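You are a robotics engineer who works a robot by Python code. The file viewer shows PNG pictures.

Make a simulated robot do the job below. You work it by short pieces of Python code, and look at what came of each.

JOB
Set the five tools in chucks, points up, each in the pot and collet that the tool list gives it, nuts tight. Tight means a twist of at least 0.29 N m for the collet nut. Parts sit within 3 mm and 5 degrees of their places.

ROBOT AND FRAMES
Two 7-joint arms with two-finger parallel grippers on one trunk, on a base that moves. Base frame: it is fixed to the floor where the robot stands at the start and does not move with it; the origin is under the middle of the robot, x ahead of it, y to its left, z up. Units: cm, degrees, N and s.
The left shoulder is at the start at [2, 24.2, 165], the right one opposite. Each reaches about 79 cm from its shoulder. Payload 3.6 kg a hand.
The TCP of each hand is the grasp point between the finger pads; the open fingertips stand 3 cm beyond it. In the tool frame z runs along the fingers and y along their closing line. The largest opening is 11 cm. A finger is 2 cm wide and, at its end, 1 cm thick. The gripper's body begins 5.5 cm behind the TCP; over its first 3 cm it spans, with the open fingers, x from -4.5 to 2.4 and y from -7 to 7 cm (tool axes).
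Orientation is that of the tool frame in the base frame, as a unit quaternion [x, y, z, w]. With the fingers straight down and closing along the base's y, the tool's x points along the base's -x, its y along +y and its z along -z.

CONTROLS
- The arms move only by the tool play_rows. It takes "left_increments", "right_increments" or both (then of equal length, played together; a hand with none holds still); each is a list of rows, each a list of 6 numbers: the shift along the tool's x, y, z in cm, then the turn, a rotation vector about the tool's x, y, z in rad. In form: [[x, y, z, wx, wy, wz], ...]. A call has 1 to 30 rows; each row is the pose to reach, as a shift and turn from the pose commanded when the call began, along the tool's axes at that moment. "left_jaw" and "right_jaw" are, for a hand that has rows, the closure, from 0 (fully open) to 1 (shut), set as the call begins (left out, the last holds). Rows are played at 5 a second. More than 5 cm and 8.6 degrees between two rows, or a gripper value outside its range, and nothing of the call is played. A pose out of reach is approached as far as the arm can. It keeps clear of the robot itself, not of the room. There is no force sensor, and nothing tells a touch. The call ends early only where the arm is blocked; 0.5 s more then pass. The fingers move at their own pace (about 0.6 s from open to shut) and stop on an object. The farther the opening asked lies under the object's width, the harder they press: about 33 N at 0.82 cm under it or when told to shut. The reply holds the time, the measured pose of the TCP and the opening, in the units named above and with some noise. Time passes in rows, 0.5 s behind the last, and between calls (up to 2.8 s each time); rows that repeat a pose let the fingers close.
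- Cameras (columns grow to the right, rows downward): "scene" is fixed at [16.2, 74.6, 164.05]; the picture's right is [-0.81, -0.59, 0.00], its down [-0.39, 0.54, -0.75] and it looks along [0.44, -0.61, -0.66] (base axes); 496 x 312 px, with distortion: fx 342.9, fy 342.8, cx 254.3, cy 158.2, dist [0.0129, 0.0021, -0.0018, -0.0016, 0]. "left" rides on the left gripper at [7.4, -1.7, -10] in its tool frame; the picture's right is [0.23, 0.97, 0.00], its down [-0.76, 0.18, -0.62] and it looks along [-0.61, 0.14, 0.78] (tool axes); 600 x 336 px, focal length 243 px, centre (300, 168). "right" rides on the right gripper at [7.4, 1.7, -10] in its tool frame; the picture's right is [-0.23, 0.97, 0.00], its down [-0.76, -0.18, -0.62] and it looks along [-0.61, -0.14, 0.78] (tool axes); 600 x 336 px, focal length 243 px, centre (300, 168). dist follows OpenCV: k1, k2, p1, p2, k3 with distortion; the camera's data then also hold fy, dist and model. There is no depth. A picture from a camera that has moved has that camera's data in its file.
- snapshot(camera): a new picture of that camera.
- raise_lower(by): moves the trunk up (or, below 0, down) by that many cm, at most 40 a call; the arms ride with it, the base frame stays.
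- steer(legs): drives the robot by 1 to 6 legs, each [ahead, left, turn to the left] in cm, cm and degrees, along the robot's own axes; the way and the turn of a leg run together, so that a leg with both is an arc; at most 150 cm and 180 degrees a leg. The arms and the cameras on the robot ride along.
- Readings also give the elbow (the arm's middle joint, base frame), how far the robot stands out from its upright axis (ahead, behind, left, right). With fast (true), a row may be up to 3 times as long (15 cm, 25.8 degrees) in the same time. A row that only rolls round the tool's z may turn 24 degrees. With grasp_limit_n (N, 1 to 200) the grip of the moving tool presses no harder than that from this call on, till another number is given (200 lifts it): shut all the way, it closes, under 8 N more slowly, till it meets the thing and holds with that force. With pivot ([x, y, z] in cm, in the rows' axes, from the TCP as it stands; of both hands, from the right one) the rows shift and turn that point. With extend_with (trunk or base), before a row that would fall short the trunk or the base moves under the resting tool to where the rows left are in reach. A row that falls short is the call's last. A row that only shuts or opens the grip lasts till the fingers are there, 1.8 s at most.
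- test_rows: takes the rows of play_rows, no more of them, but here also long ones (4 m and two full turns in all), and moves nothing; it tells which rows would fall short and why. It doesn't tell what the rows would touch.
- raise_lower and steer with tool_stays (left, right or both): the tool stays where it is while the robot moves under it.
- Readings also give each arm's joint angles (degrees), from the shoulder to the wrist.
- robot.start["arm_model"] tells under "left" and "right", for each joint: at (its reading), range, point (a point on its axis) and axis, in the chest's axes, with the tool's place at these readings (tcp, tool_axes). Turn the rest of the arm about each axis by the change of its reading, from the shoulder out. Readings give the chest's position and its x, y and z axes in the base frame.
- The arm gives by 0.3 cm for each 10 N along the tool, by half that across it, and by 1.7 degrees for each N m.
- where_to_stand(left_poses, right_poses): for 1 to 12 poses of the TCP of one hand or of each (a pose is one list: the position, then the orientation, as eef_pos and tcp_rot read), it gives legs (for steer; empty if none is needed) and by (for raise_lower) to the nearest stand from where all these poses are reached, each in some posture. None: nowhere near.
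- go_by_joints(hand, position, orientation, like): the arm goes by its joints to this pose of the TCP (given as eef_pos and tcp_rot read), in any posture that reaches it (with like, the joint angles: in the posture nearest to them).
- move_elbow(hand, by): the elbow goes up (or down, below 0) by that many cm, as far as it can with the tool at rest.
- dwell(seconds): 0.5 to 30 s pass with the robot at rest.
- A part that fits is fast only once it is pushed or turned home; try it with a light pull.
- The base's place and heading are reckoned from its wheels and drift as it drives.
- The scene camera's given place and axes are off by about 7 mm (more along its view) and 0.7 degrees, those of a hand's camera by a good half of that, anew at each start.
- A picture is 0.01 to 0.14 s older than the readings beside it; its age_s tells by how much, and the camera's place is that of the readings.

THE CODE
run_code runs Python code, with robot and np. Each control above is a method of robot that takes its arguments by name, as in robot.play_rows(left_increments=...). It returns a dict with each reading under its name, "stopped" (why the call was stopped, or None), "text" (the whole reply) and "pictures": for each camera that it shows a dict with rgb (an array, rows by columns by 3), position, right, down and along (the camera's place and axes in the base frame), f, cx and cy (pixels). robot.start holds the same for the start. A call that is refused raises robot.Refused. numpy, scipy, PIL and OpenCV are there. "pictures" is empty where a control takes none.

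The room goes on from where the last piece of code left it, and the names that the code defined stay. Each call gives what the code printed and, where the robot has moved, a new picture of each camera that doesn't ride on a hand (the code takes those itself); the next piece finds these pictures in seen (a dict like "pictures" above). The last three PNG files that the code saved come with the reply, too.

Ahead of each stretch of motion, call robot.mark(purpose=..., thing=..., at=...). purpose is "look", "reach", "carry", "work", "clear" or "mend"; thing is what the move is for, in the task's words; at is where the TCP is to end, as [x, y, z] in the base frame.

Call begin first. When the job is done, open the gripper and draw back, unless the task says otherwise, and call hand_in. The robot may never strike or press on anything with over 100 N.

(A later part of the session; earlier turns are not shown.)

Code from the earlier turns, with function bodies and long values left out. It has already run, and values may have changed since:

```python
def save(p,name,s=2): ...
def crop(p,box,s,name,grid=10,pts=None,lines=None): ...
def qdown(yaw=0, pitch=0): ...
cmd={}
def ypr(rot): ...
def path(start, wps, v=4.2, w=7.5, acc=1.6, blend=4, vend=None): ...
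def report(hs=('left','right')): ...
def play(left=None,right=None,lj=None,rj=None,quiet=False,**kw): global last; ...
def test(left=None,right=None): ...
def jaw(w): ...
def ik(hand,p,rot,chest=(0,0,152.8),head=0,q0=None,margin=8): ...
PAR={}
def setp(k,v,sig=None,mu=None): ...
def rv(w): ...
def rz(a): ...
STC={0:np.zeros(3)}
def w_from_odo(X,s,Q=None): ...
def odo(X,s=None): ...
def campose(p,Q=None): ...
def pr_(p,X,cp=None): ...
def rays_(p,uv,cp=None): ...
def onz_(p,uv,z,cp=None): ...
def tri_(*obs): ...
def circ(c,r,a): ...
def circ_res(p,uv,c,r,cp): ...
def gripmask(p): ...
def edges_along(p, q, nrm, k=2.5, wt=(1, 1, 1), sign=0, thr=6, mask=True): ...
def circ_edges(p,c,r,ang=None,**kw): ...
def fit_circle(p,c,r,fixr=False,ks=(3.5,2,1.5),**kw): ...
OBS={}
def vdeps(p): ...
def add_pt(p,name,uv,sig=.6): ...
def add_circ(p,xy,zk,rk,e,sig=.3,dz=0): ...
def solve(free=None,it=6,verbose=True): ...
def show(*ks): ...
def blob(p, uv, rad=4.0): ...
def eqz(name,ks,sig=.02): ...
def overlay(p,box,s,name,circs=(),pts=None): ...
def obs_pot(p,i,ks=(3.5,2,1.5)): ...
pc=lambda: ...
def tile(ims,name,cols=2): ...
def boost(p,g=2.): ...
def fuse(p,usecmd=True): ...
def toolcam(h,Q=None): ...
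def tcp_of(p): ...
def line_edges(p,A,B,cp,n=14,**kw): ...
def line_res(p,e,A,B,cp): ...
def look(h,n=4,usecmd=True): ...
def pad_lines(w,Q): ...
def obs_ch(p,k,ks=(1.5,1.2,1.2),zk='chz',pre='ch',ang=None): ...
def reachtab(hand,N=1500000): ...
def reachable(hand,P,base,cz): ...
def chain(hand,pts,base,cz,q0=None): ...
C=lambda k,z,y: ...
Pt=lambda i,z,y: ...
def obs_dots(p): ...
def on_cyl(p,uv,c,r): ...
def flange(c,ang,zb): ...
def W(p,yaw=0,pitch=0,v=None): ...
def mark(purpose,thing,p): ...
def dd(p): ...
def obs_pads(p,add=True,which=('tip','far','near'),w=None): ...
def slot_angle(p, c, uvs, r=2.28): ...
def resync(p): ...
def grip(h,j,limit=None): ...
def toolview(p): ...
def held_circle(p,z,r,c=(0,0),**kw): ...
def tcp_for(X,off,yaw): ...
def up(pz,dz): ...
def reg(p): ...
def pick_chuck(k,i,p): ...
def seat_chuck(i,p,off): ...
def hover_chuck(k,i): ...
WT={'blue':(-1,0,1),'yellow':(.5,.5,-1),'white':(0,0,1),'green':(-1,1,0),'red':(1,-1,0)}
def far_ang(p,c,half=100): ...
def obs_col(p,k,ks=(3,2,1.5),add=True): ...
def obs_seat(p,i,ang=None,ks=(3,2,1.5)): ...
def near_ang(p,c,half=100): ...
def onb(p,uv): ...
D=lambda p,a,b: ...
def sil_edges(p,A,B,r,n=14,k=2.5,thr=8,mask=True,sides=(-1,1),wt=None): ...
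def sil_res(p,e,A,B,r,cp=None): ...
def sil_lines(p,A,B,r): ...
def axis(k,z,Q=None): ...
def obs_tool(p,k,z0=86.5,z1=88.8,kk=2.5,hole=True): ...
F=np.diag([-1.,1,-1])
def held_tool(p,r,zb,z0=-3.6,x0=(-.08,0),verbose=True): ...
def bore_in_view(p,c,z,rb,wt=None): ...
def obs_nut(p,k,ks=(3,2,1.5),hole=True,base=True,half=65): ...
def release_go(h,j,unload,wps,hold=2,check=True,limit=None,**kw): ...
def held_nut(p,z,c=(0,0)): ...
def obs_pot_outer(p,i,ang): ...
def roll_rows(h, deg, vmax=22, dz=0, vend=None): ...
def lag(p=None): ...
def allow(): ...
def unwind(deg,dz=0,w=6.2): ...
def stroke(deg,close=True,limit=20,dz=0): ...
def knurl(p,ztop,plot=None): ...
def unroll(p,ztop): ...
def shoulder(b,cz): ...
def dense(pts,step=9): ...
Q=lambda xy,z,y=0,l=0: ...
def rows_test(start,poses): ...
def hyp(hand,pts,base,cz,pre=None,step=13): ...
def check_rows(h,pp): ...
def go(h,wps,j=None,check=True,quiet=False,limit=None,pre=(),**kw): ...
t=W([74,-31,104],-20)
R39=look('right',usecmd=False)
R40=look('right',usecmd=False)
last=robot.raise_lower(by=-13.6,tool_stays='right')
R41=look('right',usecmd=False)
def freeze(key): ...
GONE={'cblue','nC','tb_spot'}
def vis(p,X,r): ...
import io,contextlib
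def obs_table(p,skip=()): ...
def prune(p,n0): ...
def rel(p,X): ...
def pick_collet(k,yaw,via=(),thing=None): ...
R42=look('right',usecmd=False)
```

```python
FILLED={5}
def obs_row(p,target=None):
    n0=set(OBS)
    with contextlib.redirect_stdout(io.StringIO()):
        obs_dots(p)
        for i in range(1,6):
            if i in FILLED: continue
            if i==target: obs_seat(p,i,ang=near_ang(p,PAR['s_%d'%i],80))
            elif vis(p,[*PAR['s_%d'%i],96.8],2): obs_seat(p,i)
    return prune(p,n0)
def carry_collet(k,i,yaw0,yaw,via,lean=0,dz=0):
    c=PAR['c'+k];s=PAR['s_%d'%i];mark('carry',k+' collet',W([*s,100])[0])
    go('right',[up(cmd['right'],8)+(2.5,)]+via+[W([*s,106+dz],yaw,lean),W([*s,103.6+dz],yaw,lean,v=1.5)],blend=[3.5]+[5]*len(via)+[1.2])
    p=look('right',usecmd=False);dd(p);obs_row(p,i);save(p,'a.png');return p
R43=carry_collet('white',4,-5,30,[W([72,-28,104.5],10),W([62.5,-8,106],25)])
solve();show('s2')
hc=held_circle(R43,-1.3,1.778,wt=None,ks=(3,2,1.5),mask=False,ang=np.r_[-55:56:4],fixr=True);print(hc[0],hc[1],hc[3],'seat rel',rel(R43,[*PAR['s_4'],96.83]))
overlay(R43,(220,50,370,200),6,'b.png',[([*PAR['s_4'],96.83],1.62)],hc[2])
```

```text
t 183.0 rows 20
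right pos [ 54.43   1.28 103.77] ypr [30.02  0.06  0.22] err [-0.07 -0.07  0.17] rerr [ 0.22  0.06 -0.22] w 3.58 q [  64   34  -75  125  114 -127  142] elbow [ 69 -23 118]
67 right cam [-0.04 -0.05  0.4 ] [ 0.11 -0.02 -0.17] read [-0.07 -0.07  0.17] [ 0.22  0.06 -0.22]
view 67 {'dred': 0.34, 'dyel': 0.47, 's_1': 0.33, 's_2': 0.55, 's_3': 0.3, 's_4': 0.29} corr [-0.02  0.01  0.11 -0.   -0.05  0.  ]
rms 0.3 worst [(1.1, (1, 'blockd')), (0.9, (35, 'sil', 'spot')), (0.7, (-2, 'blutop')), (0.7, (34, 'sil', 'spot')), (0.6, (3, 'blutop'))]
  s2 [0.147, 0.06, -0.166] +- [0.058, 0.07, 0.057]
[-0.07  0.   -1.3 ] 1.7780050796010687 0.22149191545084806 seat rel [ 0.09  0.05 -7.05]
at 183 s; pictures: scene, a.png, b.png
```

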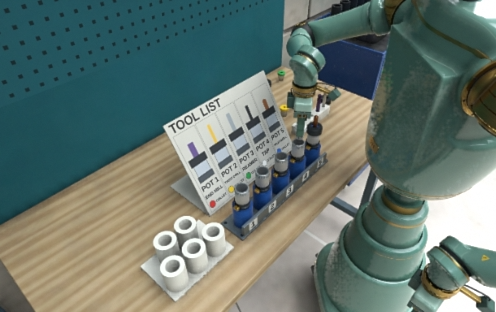

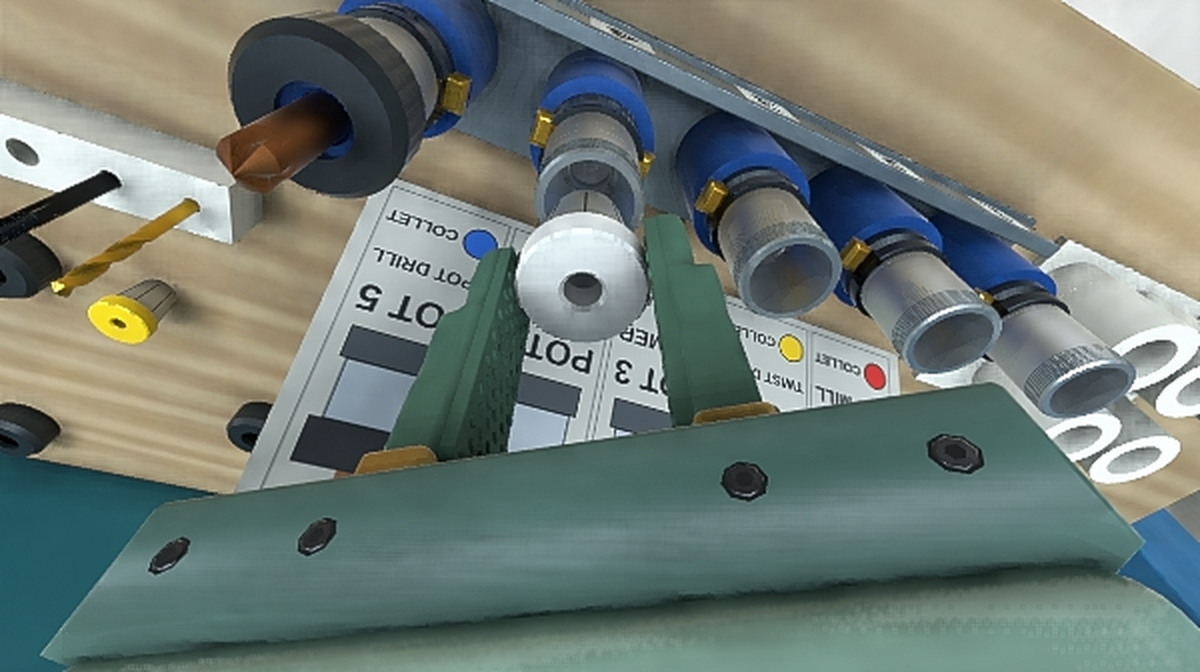

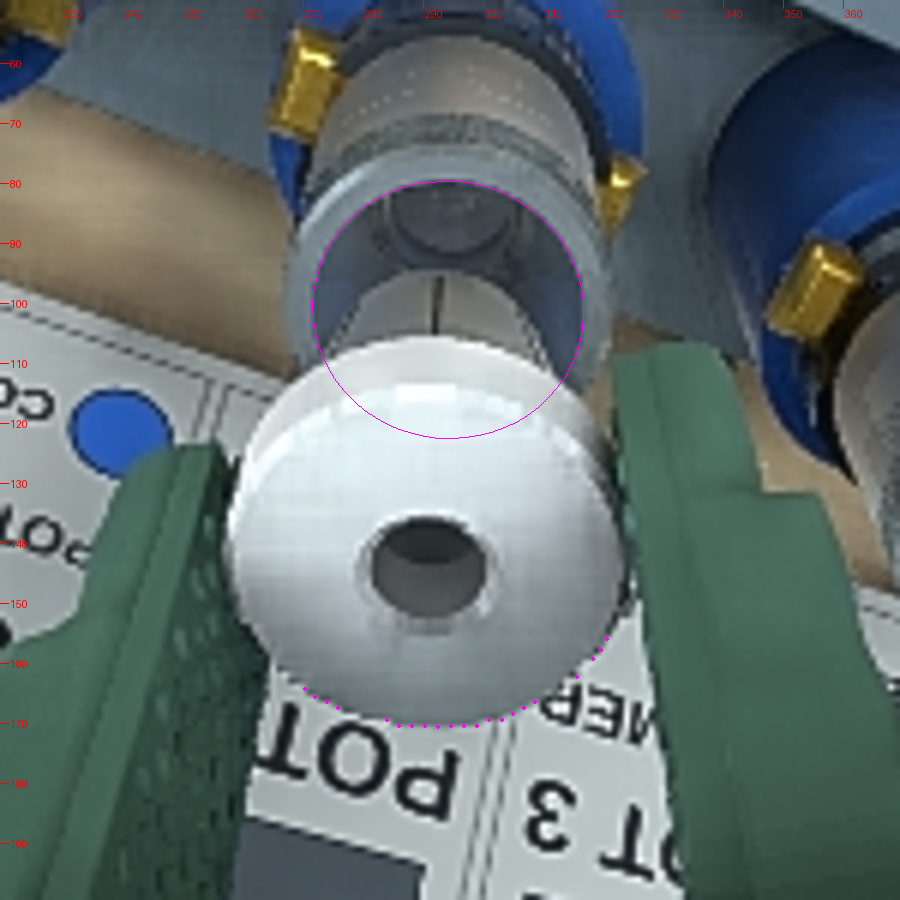

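```python
SEATC={}
def drop_collet(k,i,p,off,yaw,lean=0,z=100.0):
    resync(p);T=tcp_for([*PAR['s_%d'%i],z],np.array([off[0],off[1],0]),yaw)
    go('right',[W(T+[0,0,2],yaw,lean,v=1.3),W(T,yaw,lean,v=1)],blend=.6)
    mark('clear',k+' collet',cmd['right'][0])
    grip('right',jaw(4.4),limit=200);FILLED.add(i)
    q=look('right',usecmd=False);obs_row(q)
    a0=far_ang(q,PAR['s_%d'%i],0)[0]
    f=fit_circle(q,[*PAR['s_%d'%i],97.72],1.778,wt=None,ang=a0+np.r_[-70:71:4],mask=False,ks=(4,2,1.5));print('seated collet',f[0],f[1],f[3],'chuck',PAR['s_%d'%i])
    overlay(q,(220,50,370,200),6,'b.png',[([*PAR['s_%d'%i],97.72],1.778)],f[2]);return q
R44=drop_collet('white',4,R43,hc[0],30)
```

```text
t 184.2 rows 4
right pos [54.53  1.47 99.86] ypr [30.74 -0.    0.  ] err [-0.06  0.05 -0.14] rerr [0.   0.   0.58] w 3.58 q [  56   33  -74  122  105 -126  136] elbow [ 68 -24 115]
t 184.8 rows 1
right pos [54.54  1.5  99.83] ypr [30.74  0.03  0.11] err [-0.05  0.08 -0.17] rerr [0.11 0.03 0.58] w 4.4 q [  56   33  -74  122  105 -126  136] elbow [ 68 -24 115]
view 68 {} corr [0. 0. 0. 0. 0. 0.]
seated collet [54.62  1.34 97.72] 1.7993516538878234 0.5660269506267266 chuck [54.71  1.35]
at 185 s; pictures: scene, b.png
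```

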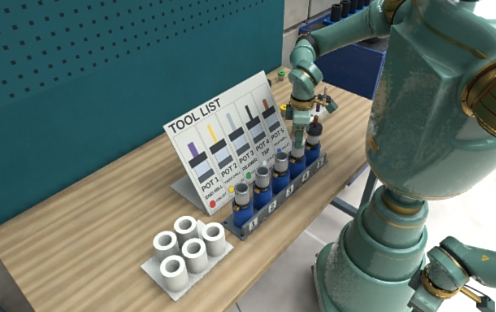

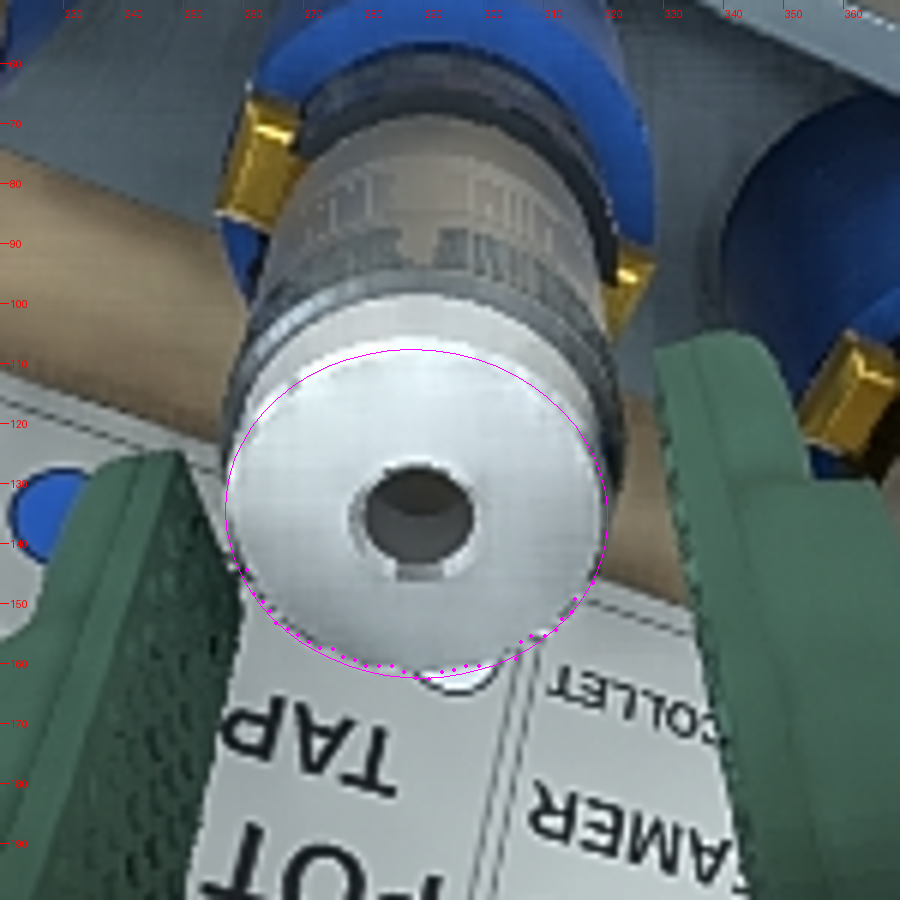

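```python
resync(R44)
pick_collet('yellow',-5,via=[up(cmd['right'],6.5),W([63,-8,106.5],25),W([73,-23,103],5)])
R45=look('right',usecmd=False);crop(R45,(220,70,370,200),5,'b.png')
```

```text
t 188.5 rows 16
right pos [ 77.08 -26.45  91.76] ypr [-4.81  0.   -0.11] err [-0.05 -0.11 -0.04] rerr [-0.11  0.    0.02] w 5.18 q [ 31  82 -60 105  93 -73  91] elbow [ 64 -48 125]
69 right cam [-0.06 -0.16  0.13] [-0.17  0.03 -0.01] read [-0.05 -0.11 -0.04] [-0.11  0.    0.02]
view 69 {'cyellow': 0.49, 'nA': 0.29} corr [ 0.01 -0.02  0.02  0.14  0.07  0.03]
t 189.6 rows 4
right pos [ 77.15 -26.52  87.39] ypr [-4.81  0.   -0.11] err [ 0.02 -0.18 -0.11] rerr [-0.11  0.    0.02] w 5.18 q [ 28  77 -62  99  88 -68  88] elbow [ 64 -47 123]
collet in hand frame [ 0.06  0.1  -1.3 ] 0.3945220246817716
t 191.8 rows 1
right pos [ 77.13 -26.52  87.44] ypr [-4.93  0.35 -0.1 ] err [ 0.   -0.18 -0.06] rerr [-0.13 -0.34 -0.1 ] w 3.47 q [ 28  77 -62  99  88 -68  89] elbow [ 64 -47 123]
at 192 s; pictures: scene, a.png, b.png
```

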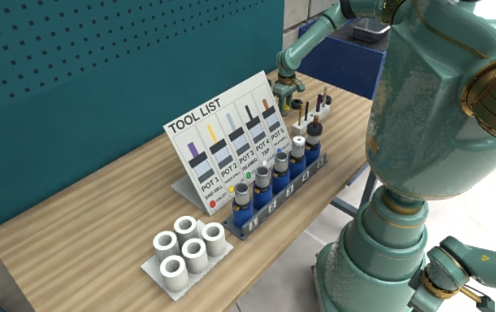

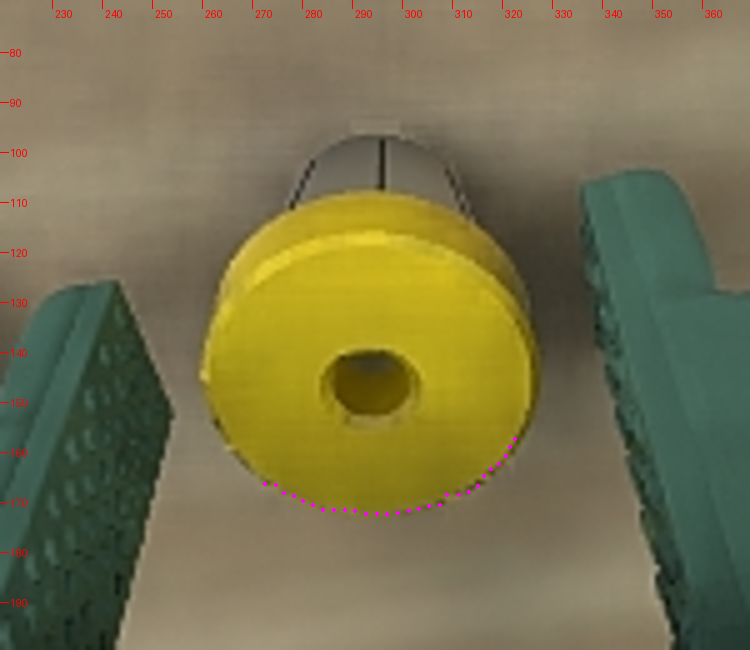

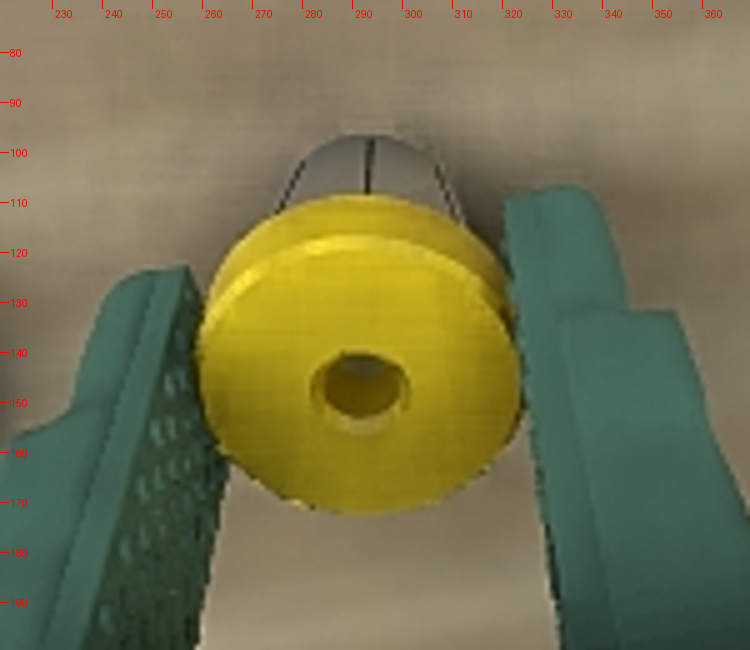

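```python
R46=carry_collet('yellow',2,-5,45,[W([72,-23,105],10),W([62.5,-5,106],35)])
hc=held_circle(R46,-1.3,1.778,wt=None,ks=(3,2,1.5),mask=False,ang=np.r_[-55:56:4],fixr=True);print(hc[0],hc[1],hc[3],'seat rel',rel(R46,[*PAR['s_2'],96.83]))
overlay(R46,(220,50,370,200),6,'b.png',[([*PAR['s_2'],96.83],1.62)],hc[2])
```

```text
t 196.2 rows 20
right pos [ 55.91  18.34 103.55] ypr [44.67  0.09  0.21] err [ 0.04 -0.21 -0.05] rerr [ 0.21  0.09 -0.5 ] w 3.47 q [  65    5  -67   82  106 -130  111] elbow [ 63  -9 117]
72 right cam [-0.12  0.05  0.07] [ 0.23  0.12 -0.48] read [ 0.04 -0.21 -0.05] [ 0.21  0.09 -0.5 ]
view 72 {'dgrn': 0.38, 's_2': 0.22} corr [ 0.01 -0.02  0.01  0.06  0.05  0.03]
[ 0.06  0.01 -1.3 ] 1.7779997101853988 0.3029342002874019 seat rel [-0.01  0.01 -6.81]
at 196 s; pictures: scene, a.png, b.png
```

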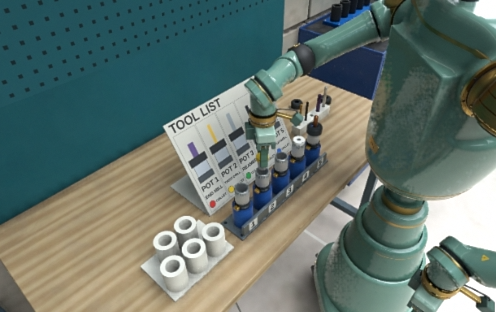

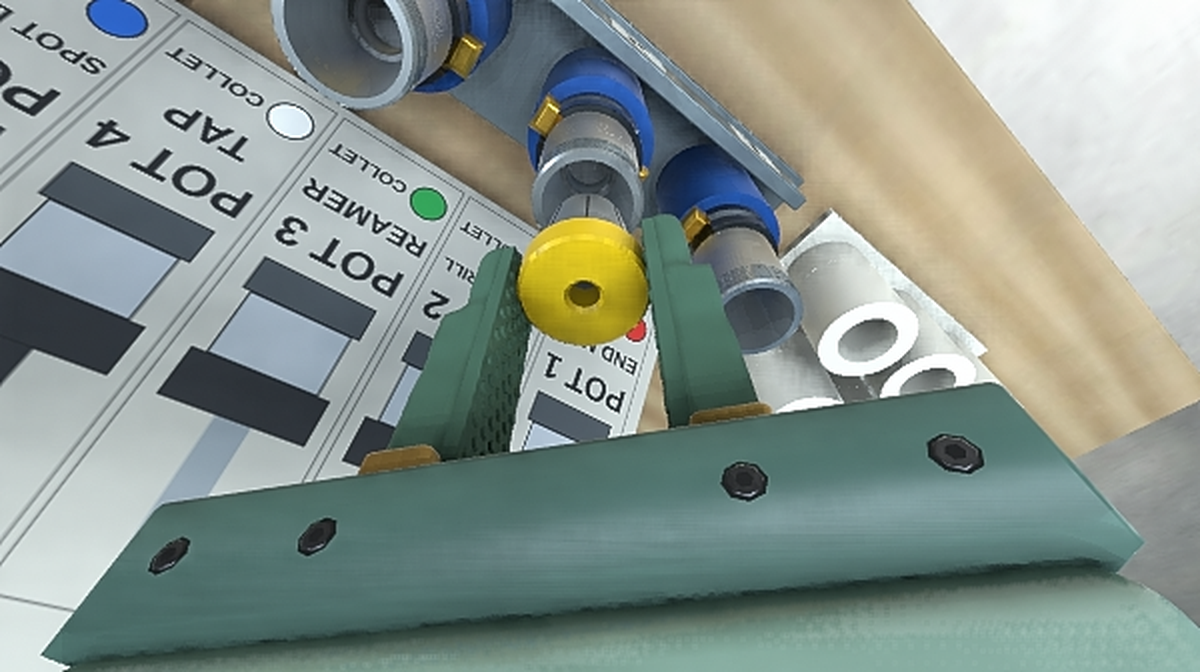

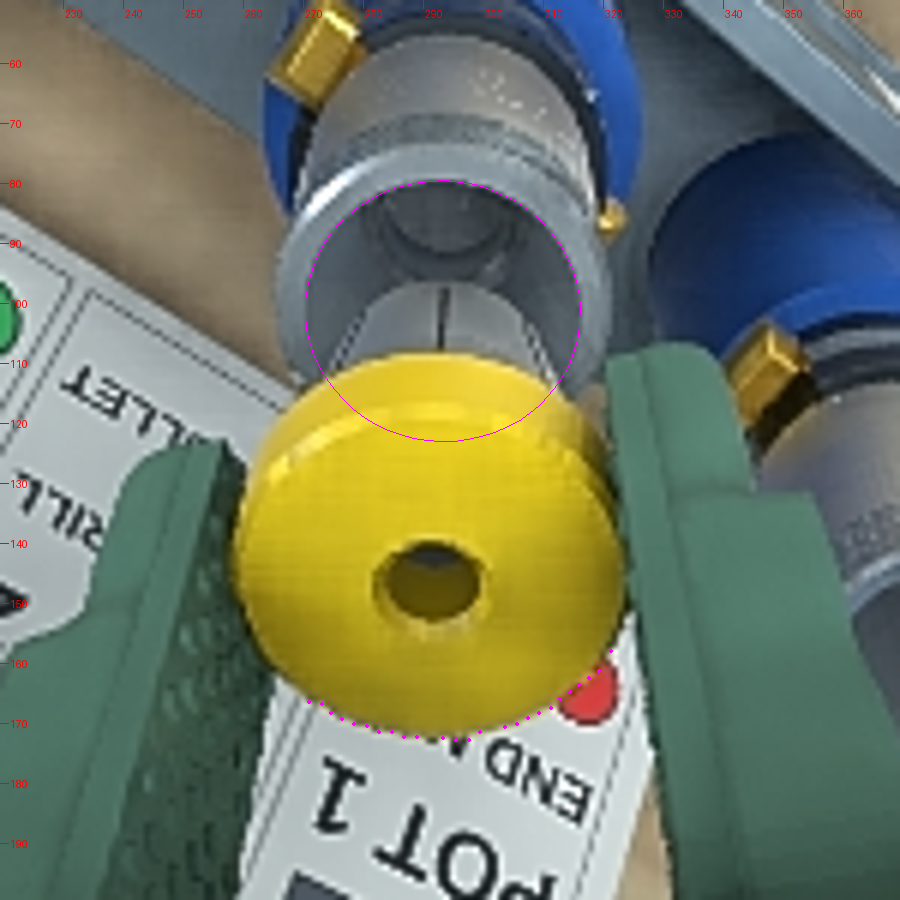

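```python
R47=drop_collet('yellow',2,R46,hc[0],45)
resync(R47)
c=PAR['cgreen'];yg=-23;lg=20
def lean_tcp(X,yaw,lean,d): return np.array(X,float)-qdown(yaw,lean).apply([0,0,d])
Tg=lean_tcp([*c,85.85],yg,lg,1.7);print(Tg)
mark('reach','green collet',W(Tg)[0])
go('right',[up(cmd['right'],6.5),W([63,-5,106.5],35),W([75,-30,104],0,10),W(Tg+[0,0,10],yg,lg),W(Tg+[0,0,4.5],yg,lg,v=2)],j=jaw(5.2),blend=[3,5,5,2.7])
R48=look('right',usecmd=False);dd(R48);obs_table(R48);save(R48,'a.png')
overlay(R48,(220,50,370,200),6,'c.png',[([*PAR['cgreen'],86.2],1.778)])
```

```text
t 197.4 rows 4
right pos [55.95 18.52 99.91] ypr [45.18  0.17 -0.19] err [ 0.11  0.02 -0.09] rerr [-0.02 -0.26  0.01] w 3.47 q [  61    4  -68   79   98 -126  105] elbow [ 61 -10 115]
t 198.0 rows 1
right pos [55.99 18.55 99.88] ypr [45.18  0.06 -0.15] err [ 0.15  0.05 -0.12] rerr [-0.06 -0.15  0.01] w 4.37 q [  61    4  -67   79   98 -126  105] elbow [ 61 -10 116]
view 73 {'dred': 0.31, 'dgrn': 0.26} corr [-0.01 -0.    0.    0.02 -0.01 -0.01]
seated collet [56.23 18.55 97.72] 1.726010318114559 0.44131174491541225 chuck [56.11 18.51]
[ 94.02 -50.15  87.45]
t 203.7 rows 26
right pos [ 94.13 -50.03  92.03] ypr [-22.48  20.08  -0.  ] err [ 0.15 -0.02  0.08] rerr [-0.03 -0.07  0.35] w 5.16 q [ 30  83 -64  58 101 -45  55] elbow [ 64 -49 126]
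74 right cam [ 0.28 -0.16  0.07] [-0.11 -0.18  0.22] read [ 0.15 -0.02  0.08] [-0.03 -0.07  0.35]
view 74 {'cgreen': 0.25} corr [ 0.01 -0.    0.    0.07  0.12 -0.  ]
at 204 s; pictures: scene, b.png, a.png, c.png
```

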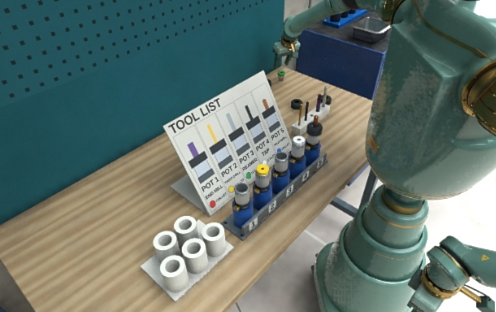

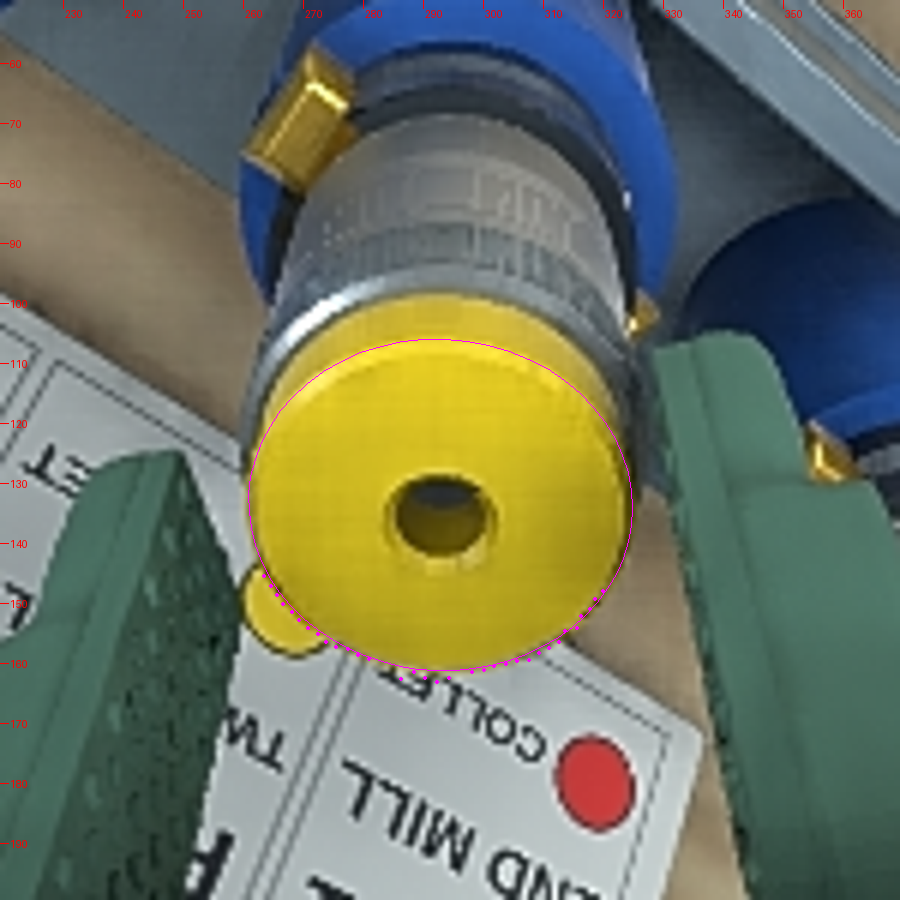

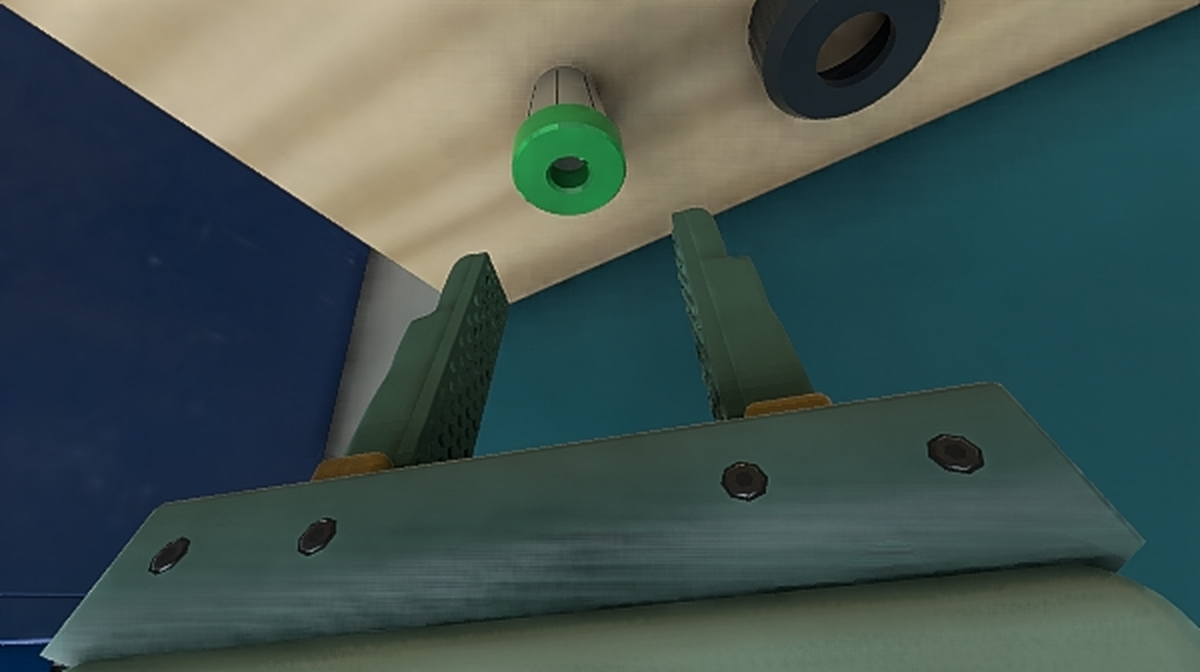

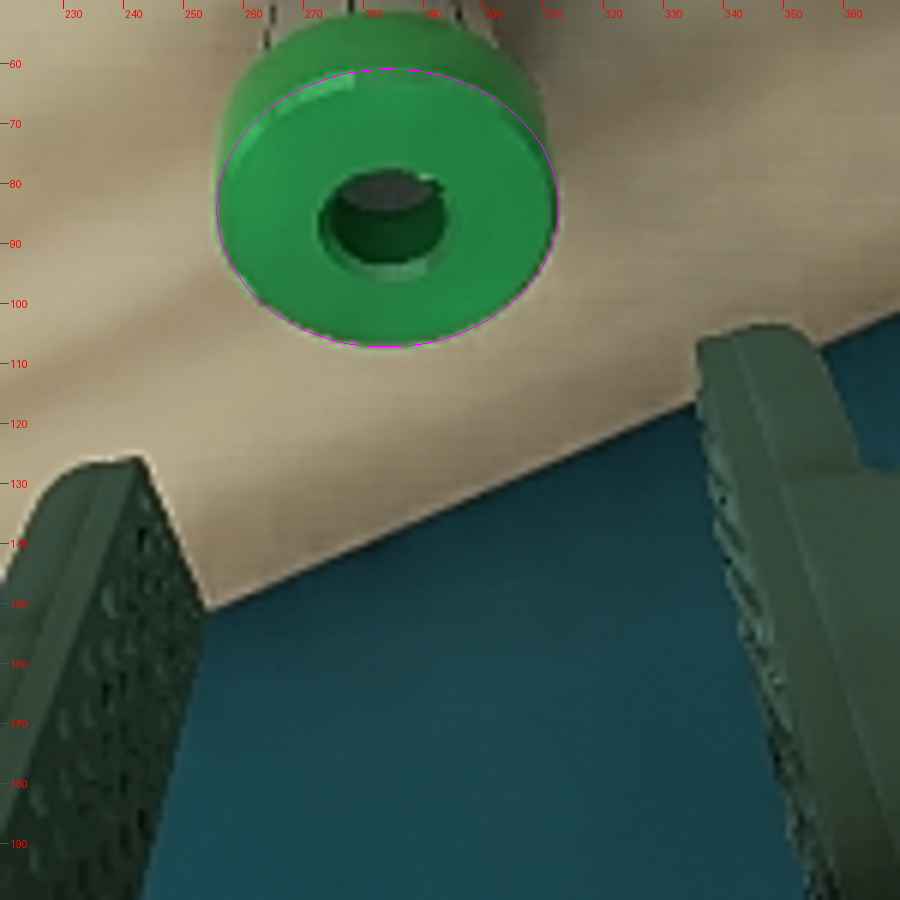

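```python
import inspect
print(Tg,yg,lg)
print(dd(R48))
```

```text
[ 94.02 -50.15  87.45] -23 20
74 right cam [ 0.28 -0.16  0.07] [-0.11 -0.18  0.22] read [ 0.15 -0.02  0.08] [-0.03 -0.07  0.35]
None
at 204 s; pictures: none, as the robot has not moved
```

```python
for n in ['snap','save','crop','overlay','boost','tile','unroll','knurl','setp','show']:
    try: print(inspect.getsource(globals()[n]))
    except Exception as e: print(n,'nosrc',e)
import types
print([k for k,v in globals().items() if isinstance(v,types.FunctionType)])
print(list(PAR.keys()))
save(R48,'r48.png')
```

```text
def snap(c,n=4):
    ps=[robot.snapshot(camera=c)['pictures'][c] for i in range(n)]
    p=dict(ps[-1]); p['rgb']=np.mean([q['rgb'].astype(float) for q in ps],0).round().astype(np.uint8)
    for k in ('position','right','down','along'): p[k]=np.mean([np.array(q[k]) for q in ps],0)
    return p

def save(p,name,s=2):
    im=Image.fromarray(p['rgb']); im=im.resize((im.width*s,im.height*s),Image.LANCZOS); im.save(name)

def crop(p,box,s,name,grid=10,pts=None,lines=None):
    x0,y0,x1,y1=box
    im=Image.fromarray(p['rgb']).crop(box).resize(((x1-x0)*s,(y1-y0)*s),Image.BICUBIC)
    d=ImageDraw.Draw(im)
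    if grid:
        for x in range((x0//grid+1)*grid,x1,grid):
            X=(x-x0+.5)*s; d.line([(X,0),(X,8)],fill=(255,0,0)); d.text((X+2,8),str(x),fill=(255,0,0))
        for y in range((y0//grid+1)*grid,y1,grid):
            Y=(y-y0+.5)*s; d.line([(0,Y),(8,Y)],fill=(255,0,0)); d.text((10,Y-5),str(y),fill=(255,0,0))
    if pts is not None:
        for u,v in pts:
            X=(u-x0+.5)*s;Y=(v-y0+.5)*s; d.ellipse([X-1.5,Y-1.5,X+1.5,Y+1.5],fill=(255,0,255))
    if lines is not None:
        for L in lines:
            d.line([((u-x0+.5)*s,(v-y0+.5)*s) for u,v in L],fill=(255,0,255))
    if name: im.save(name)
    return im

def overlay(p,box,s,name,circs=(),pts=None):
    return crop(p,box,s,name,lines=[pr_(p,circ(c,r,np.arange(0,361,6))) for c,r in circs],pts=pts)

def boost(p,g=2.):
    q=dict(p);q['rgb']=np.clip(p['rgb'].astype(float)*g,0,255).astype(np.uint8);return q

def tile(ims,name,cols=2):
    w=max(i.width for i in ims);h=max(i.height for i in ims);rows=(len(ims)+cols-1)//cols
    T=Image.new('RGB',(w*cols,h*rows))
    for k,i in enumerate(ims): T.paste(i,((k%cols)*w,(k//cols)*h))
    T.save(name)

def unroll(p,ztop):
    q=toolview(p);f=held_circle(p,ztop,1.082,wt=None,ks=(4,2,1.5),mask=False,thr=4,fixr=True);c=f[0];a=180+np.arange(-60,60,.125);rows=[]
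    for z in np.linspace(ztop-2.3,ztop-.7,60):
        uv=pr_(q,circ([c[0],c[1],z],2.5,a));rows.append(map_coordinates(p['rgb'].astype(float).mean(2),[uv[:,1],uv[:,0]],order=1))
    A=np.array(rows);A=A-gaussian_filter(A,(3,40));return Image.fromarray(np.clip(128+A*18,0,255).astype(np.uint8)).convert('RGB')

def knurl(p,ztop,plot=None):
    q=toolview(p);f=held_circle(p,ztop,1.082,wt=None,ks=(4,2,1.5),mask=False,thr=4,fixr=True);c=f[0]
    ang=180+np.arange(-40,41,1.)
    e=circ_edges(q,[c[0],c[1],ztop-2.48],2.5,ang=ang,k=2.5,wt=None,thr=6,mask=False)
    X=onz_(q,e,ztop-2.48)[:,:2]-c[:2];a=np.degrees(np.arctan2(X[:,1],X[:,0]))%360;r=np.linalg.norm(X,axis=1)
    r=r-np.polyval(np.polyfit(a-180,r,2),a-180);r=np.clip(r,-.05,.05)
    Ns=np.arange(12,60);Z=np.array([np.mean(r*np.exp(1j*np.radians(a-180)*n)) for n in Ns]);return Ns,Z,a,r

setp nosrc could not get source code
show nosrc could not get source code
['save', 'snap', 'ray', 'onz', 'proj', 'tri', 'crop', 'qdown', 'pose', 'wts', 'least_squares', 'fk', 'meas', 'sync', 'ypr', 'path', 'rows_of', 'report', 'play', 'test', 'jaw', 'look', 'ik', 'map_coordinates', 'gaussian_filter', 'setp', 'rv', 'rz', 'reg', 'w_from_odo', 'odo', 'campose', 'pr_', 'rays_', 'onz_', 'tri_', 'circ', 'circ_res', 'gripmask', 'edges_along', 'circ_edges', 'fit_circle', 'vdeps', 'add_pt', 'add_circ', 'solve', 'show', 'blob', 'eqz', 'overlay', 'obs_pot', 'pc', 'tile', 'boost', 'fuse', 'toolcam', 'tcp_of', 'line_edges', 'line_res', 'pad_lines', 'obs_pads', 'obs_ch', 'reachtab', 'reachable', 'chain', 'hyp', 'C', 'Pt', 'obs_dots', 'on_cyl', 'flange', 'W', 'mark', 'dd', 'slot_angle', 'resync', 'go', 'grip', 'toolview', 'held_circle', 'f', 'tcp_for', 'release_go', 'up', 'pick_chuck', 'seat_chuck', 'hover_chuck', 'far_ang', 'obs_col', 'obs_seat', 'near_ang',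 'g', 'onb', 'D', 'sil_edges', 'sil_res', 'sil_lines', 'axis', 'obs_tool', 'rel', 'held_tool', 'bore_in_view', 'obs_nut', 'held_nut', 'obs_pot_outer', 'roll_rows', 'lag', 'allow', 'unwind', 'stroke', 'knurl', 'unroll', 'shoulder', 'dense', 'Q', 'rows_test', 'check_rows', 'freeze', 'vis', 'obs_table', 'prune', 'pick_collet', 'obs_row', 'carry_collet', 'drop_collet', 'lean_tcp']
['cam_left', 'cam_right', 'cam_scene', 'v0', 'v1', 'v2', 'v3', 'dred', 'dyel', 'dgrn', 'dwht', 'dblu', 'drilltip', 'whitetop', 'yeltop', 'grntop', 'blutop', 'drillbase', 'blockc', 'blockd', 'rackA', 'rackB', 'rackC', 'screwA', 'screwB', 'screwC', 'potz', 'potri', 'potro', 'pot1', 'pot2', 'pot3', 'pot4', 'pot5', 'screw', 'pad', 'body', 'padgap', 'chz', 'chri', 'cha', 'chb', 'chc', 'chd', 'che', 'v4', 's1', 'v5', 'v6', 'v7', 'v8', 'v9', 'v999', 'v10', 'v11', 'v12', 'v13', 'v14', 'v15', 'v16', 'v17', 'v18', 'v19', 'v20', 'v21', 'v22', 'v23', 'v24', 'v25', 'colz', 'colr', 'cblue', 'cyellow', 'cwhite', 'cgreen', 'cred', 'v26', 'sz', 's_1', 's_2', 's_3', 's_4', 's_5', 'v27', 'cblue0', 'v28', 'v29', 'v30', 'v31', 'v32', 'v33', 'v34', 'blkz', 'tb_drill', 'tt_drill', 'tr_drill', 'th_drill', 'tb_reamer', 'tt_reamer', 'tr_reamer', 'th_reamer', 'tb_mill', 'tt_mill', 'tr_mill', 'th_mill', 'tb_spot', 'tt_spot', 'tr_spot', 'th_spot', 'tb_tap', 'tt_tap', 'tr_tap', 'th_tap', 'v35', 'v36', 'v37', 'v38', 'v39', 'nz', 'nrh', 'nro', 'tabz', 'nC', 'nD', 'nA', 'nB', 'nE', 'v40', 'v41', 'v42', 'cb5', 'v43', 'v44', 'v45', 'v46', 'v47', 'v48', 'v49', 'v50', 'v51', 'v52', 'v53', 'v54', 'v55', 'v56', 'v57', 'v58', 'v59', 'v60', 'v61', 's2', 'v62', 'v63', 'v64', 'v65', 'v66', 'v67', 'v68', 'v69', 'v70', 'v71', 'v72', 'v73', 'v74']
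at 204 s; pictures: r48.png
```

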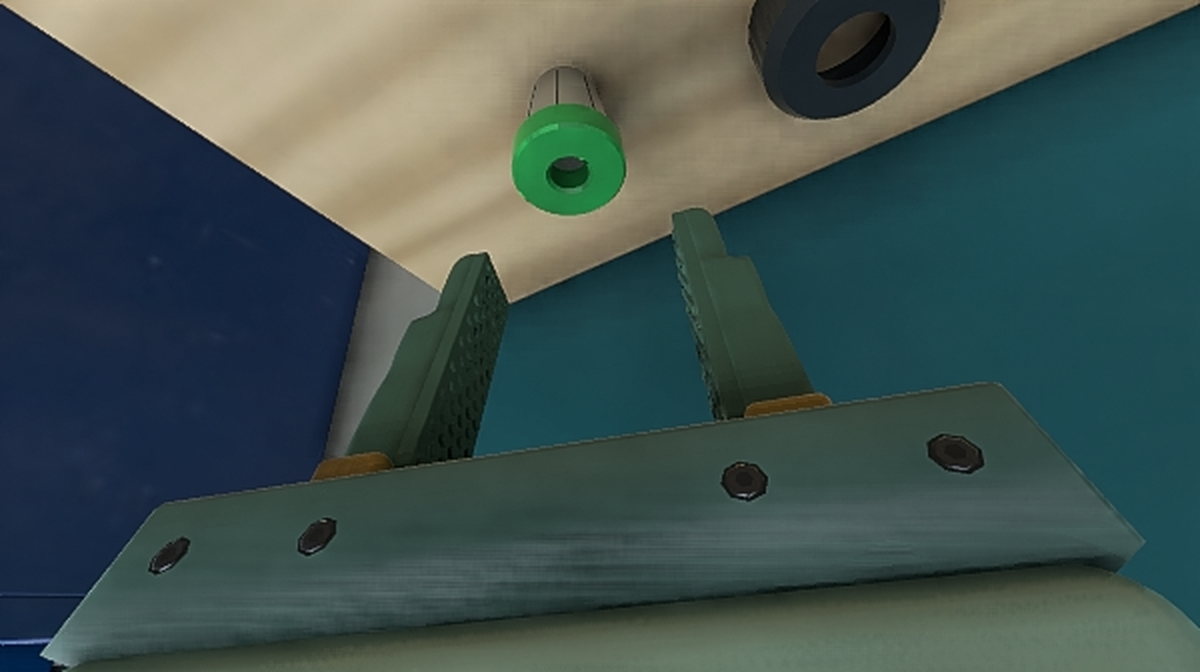

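```python
resync(R48)
print(tcp_of(R48)[0], PAR['cgreen'])
mark('reach','green collet',W(Tg)[0])
go('right',[W(Tg,yg,lg,v=1.5)])
R49=look('right',usecmd=False);dd(R49);obs_table(R49)
print(tcp_of(R49)[0], PAR['cgreen'], rel(R49,[*PAR['cgreen'],86.2]))
overlay(R49,(200,50,400,220),5,'a.png',[([*PAR['cgreen'],86.2],1.778)])
```

```text
[ 94.3  -50.13  92.02] [ 94.55 -50.38]
t 204.8 rows 4
right pos [ 93.85 -50.01  87.47] ypr [-22.97  19.97   0.06] err [-0.13 -0.    0.02] rerr [ 0.07  0.   -0.12] w 5.16 q [ 28  76 -64  50 101 -41  50] elbow [ 64 -47 122]
75 right cam [-0.1  -0.14  0.06] [ 0.04 -0.03 -0.24] read [-0.13 -0.    0.02] [ 0.07  0.   -0.12]
view 75 {'cgreen': 0.34, 'nB': 0.31} corr [ 0.05 -0.02 -0.05  0.1   0.19 -0.04]
[ 94.   -50.03  87.45] [ 94.55 -50.38] [ 0.18 -0.1  -1.39]
at 205 s; pictures: scene, a.png
```

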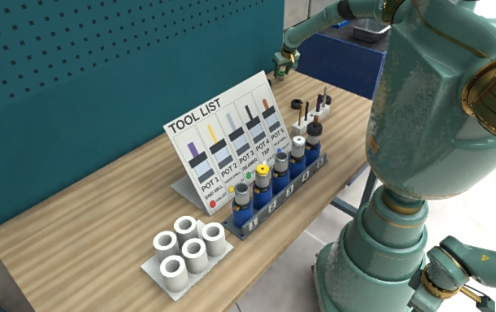

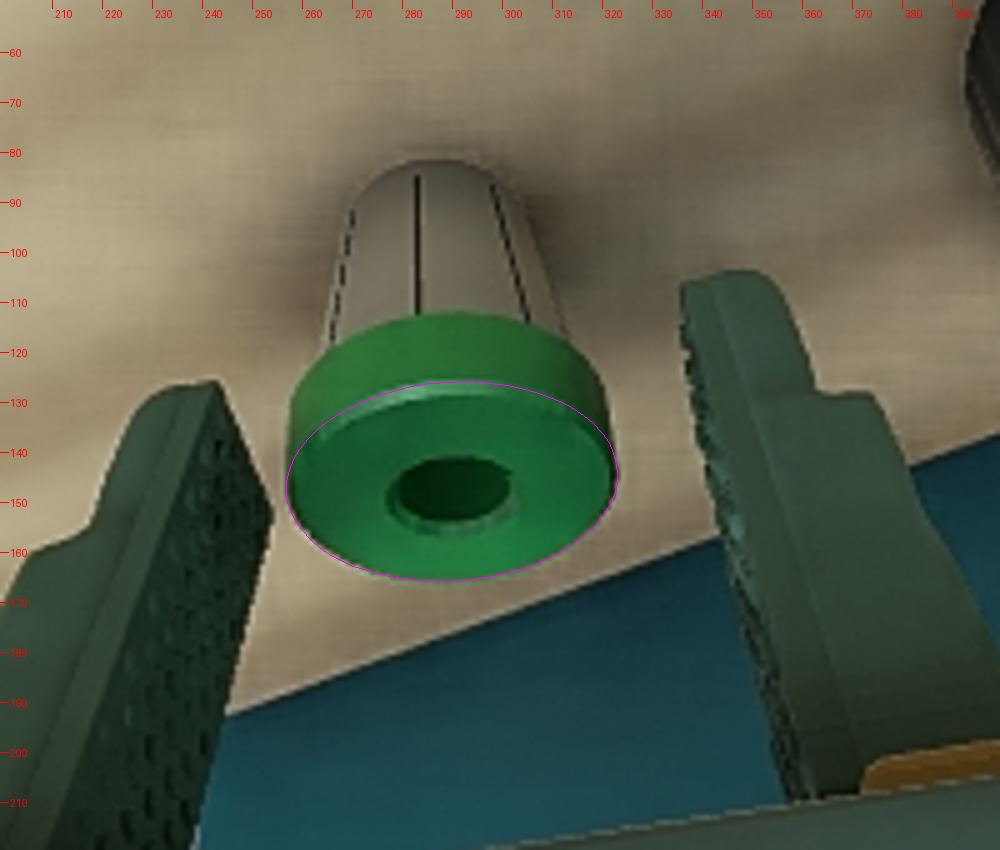

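```python
grip('right',jaw(3.1),limit=7.5);GONE.add('cgreen')
print(last['right_width'])
R50=look('right',usecmd=False);dd(R50);obs_table(R50)
a0=far_ang(R50,PAR['cgreen'],0)[0]
f=fit_circle(R50,[*PAR['cgreen'],86.2],1.778,wt=None,ang=a0+np.r_[-50:51:4],mask=False,ks=(4,2,1.5),fixr=True);print(f[0],f[1],f[3])
cg_rel=rel(R50,f[0]);print('rel',cg_rel, tcp_of(R50)[0])
overlay(R50,(200,50,400,220),5,'a.png',[(f[0],1.778)],f[2])
s=PAR['s_3']
for y3 in (40,55,65):
    wps=[up(cmd['right'],8)+(2.5,),W([76,-35,104],5,20),W([62,-8,106.5],y3-10,20),W([*s,106],y3,20),W([*s,100.2],y3,20,v=1.5)]
    pp=path(cmd['right'],wps)
    try: check_rows('right',pp);print(y3,'ok',len(pp))
    except Exception as e: print(y3,str(e)[:300])
```

```text
t 206.7 rows 1
right pos [ 94.02 -50.01  87.5 ] ypr [-23.07  19.88  -0.06] err [ 0.04 -0.    0.05] rerr [-0.    0.13 -0.25] w 3.51 q [ 28  75 -64  49 101 -42  50] elbow [ 65 -47 122]
3.51
76 right cam [-0.03 -0.    0.11] [-0.06  0.12 -0.2 ] read [ 0.04 -0.    0.05] [-0.    0.13 -0.25]
view 76 {'nB': 0.26} corr [-0.01  0.   -0.    0.05  0.09 -0.09]
[ 94.63 -50.31  86.2 ] 1.7779892403655477 0.15695160169543979
rel [ 0.15 -0.01 -1.37] [ 94.08 -50.07  87.44]
40 right hand would fall short: row 14, 15, 16, 17, 18, 19, 20, 21, 22 (row 14: joint 4 at its end (1 is at the shoulder); short by 3.2 cm and 3.0 degrees; another posture of the arm reaches the last pose; with extend_with the robot looks for a place from which the rows are in reach)
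55 right hand would fall short: row 14, 15, 16, 17, 18, 19, 20, 21, 22 (row 14: joint 4 at its end (1 is at the shoulder); short by 2.8 cm and 4.0 degrees; another posture of the arm reaches the last pose; with extend_with the robot looks for a place from which the rows are in reach)
65 right hand would fall short: row 14, 15, 16, 17, 18, 19, 20, 21 (row 14: joint 4 at its end (1 is at the shoulder); short by 2.2 cm and 3.0 degrees; another posture of the arm reaches the last pose; with extend_with the robot looks for a place from which the rows are in reach)
at 207 s; pictures: scene, a.png
```

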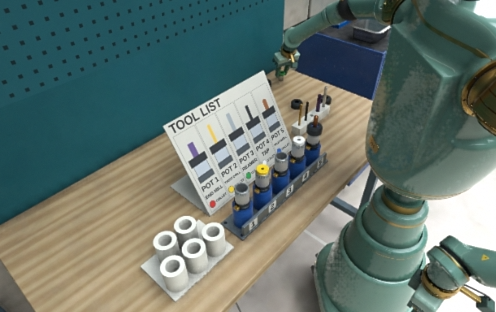

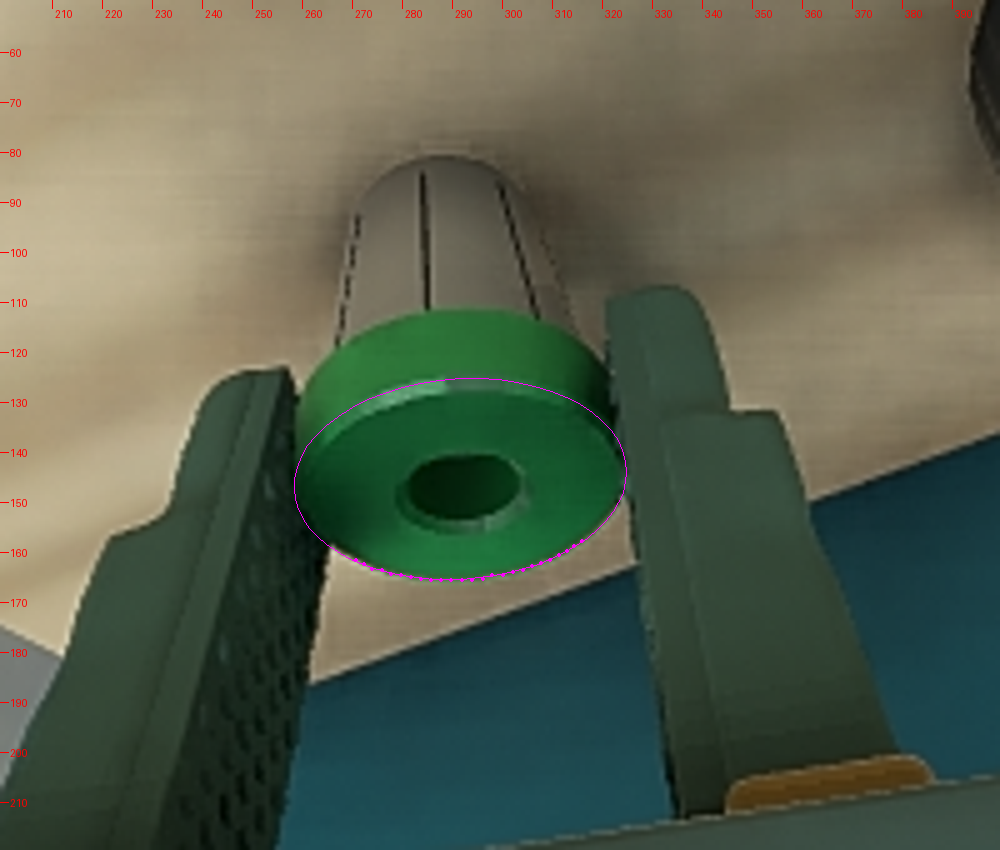

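```python
s=PAR['s_3']
def tryp(wps,name='',blend=4):
    pp=path(cmd['right'],wps,blend=blend)
    try: check_rows('right',pp);print(name,'ok',len(pp));return True
    except Exception as e: print(name,str(e)[28:170]);return False
for ym,y3 in ((-23,-23),(-40,-40),(-50,-50),(-60,-60),(-40,0),(-40,20)):
    wps=[up(cmd['right'],8)+(2.5,),W([80,-30,103],(ym-23)/2,20),W([68,-11,106],ym,20),W([*s,106],y3,20),W([*s,100.2],y3,20,v=1.5)]
    tryp(wps,(ym,y3))
```

```text
(-23, -23)  row 17, 18, 19 (row 17: joint 3, 7 at its end (1 is at the shoulder); short by 2.2 cm and 0.0 degrees; another posture of the arm reaches the
(-40, -40)  row 16, 17, 18, 19, 20, 21, 22, 23, 24, 25, 26, 27 (row 16: joint 2, 7 at its end (1 is at the shoulder); short by 4.2 cm and 2.0 degrees; an
(-50, -50)  row 15, 16, 17, 18, 19, 20, 21, 22, 23, 24, 25, 26, 27 (row 15: joint 2, 7 at its end (1 is at the shoulder); short by 3.1 cm and 2.0 degrees
(-60, -60)  row 14, 15, 16, 17, 18, 19, 20, 21, 22, 23, 24, 25, 26, 27 (row 14: joint 2, 7 at its end (1 is at the shoulder); short by 1.0 cm and 1.0 deg
(-40, 0)  row 16, 17, 18, 19, 20, 21, 22, 23, 24, 25, 26, 27 (row 16: joint 2, 7 at its end (1 is at the shoulder); short by 4.2 cm and 2.0 degrees; an
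(-40, 20)  row 15, 16, 17, 18, 19, 20, 21, 22, 23, 24, 25, 26, 27, 28, 29 (row 15: joint 2, 7 at its end (1 is at the shoulder); short by 1.0 cm and 1.0
at 207 s; pictures: scene
```

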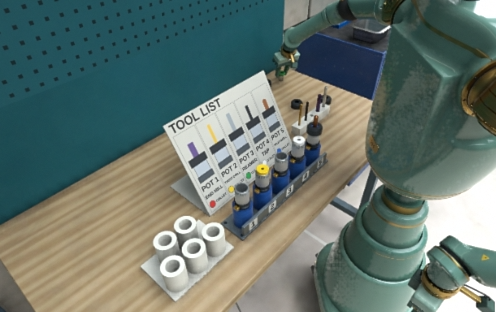

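```python
for mid,ym,y3 in (((70,-10,107),25,50),((70,-10,107),50,60),((70,-10,107),80,80),((70,-10,107),100,100),((74,-10,112),25,50),((74,-10,112),50,60),((78,-8,117),30,55)):
    wps=[up(cmd['right'],8)+(2.5,),W([82,-30,mid[2]-3],(ym-23)/2,20),W(mid,ym,20),W([*s,107],y3,20),W([*s,100.2],y3,20,v=1.5)]
    tryp(wps,(mid,ym,y3))
print(last['chest position'])
print(robot.start['arm_model']['right'])
```

```text
((70, -10, 107), 25, 50) ok 27
((70, -10, 107), 50, 60) ok 27
((70, -10, 107), 80, 80) ok 30
((70, -10, 107), 100, 100) ok 32
((74, -10, 112), 25, 50) ok 28
((74, -10, 112), 50, 60) ok 28
((78, -8, 117), 30, 55) ok 30
[23.92, -10.65, 131.23]
{'at': [-1.38, -2.83, -15.88, 95.74, 36.18, -117.1, 54.83], 'range': [[-66.0, 170.0], [-23.0, 147.0], [-147.0, 147.0], [2.0, 144.0], [-164.0, 164.0], [-164.0, 164.0], [-172.0, 172.0]], 'point': [[1.96, -17.37, 0.03], [1.96, -24.17, 0.03], [1.74, -23.71, -9.32], [4.02, -21.84, -31.16], [13.08, -19.15, -33.22], [31.87, -13.92, -31.45], [31.86, -13.92, -36.95]], 'axis': [[0.0, -1.0, 0.0], [-0.9997, 0.0, 0.0238], [-0.0237, 0.0493, -0.9985], [0.2725, -0.9607, -0.0539], [0.9594, 0.267, 0.0904], [0.7074, -0.4988, -0.5008], [-0.001, -0.0001, -1.0]], 'slides': [False, False, False, False, False, False, False], 'tcp': [31.85, -13.93, -50.45], 'tool_axes': [[-1.0, -0.0001, 0.001], [-0.0001, 1.0, -0.0001], [-0.001, -0.0001, -1.0]]}
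at 207 s; pictures: scene
```

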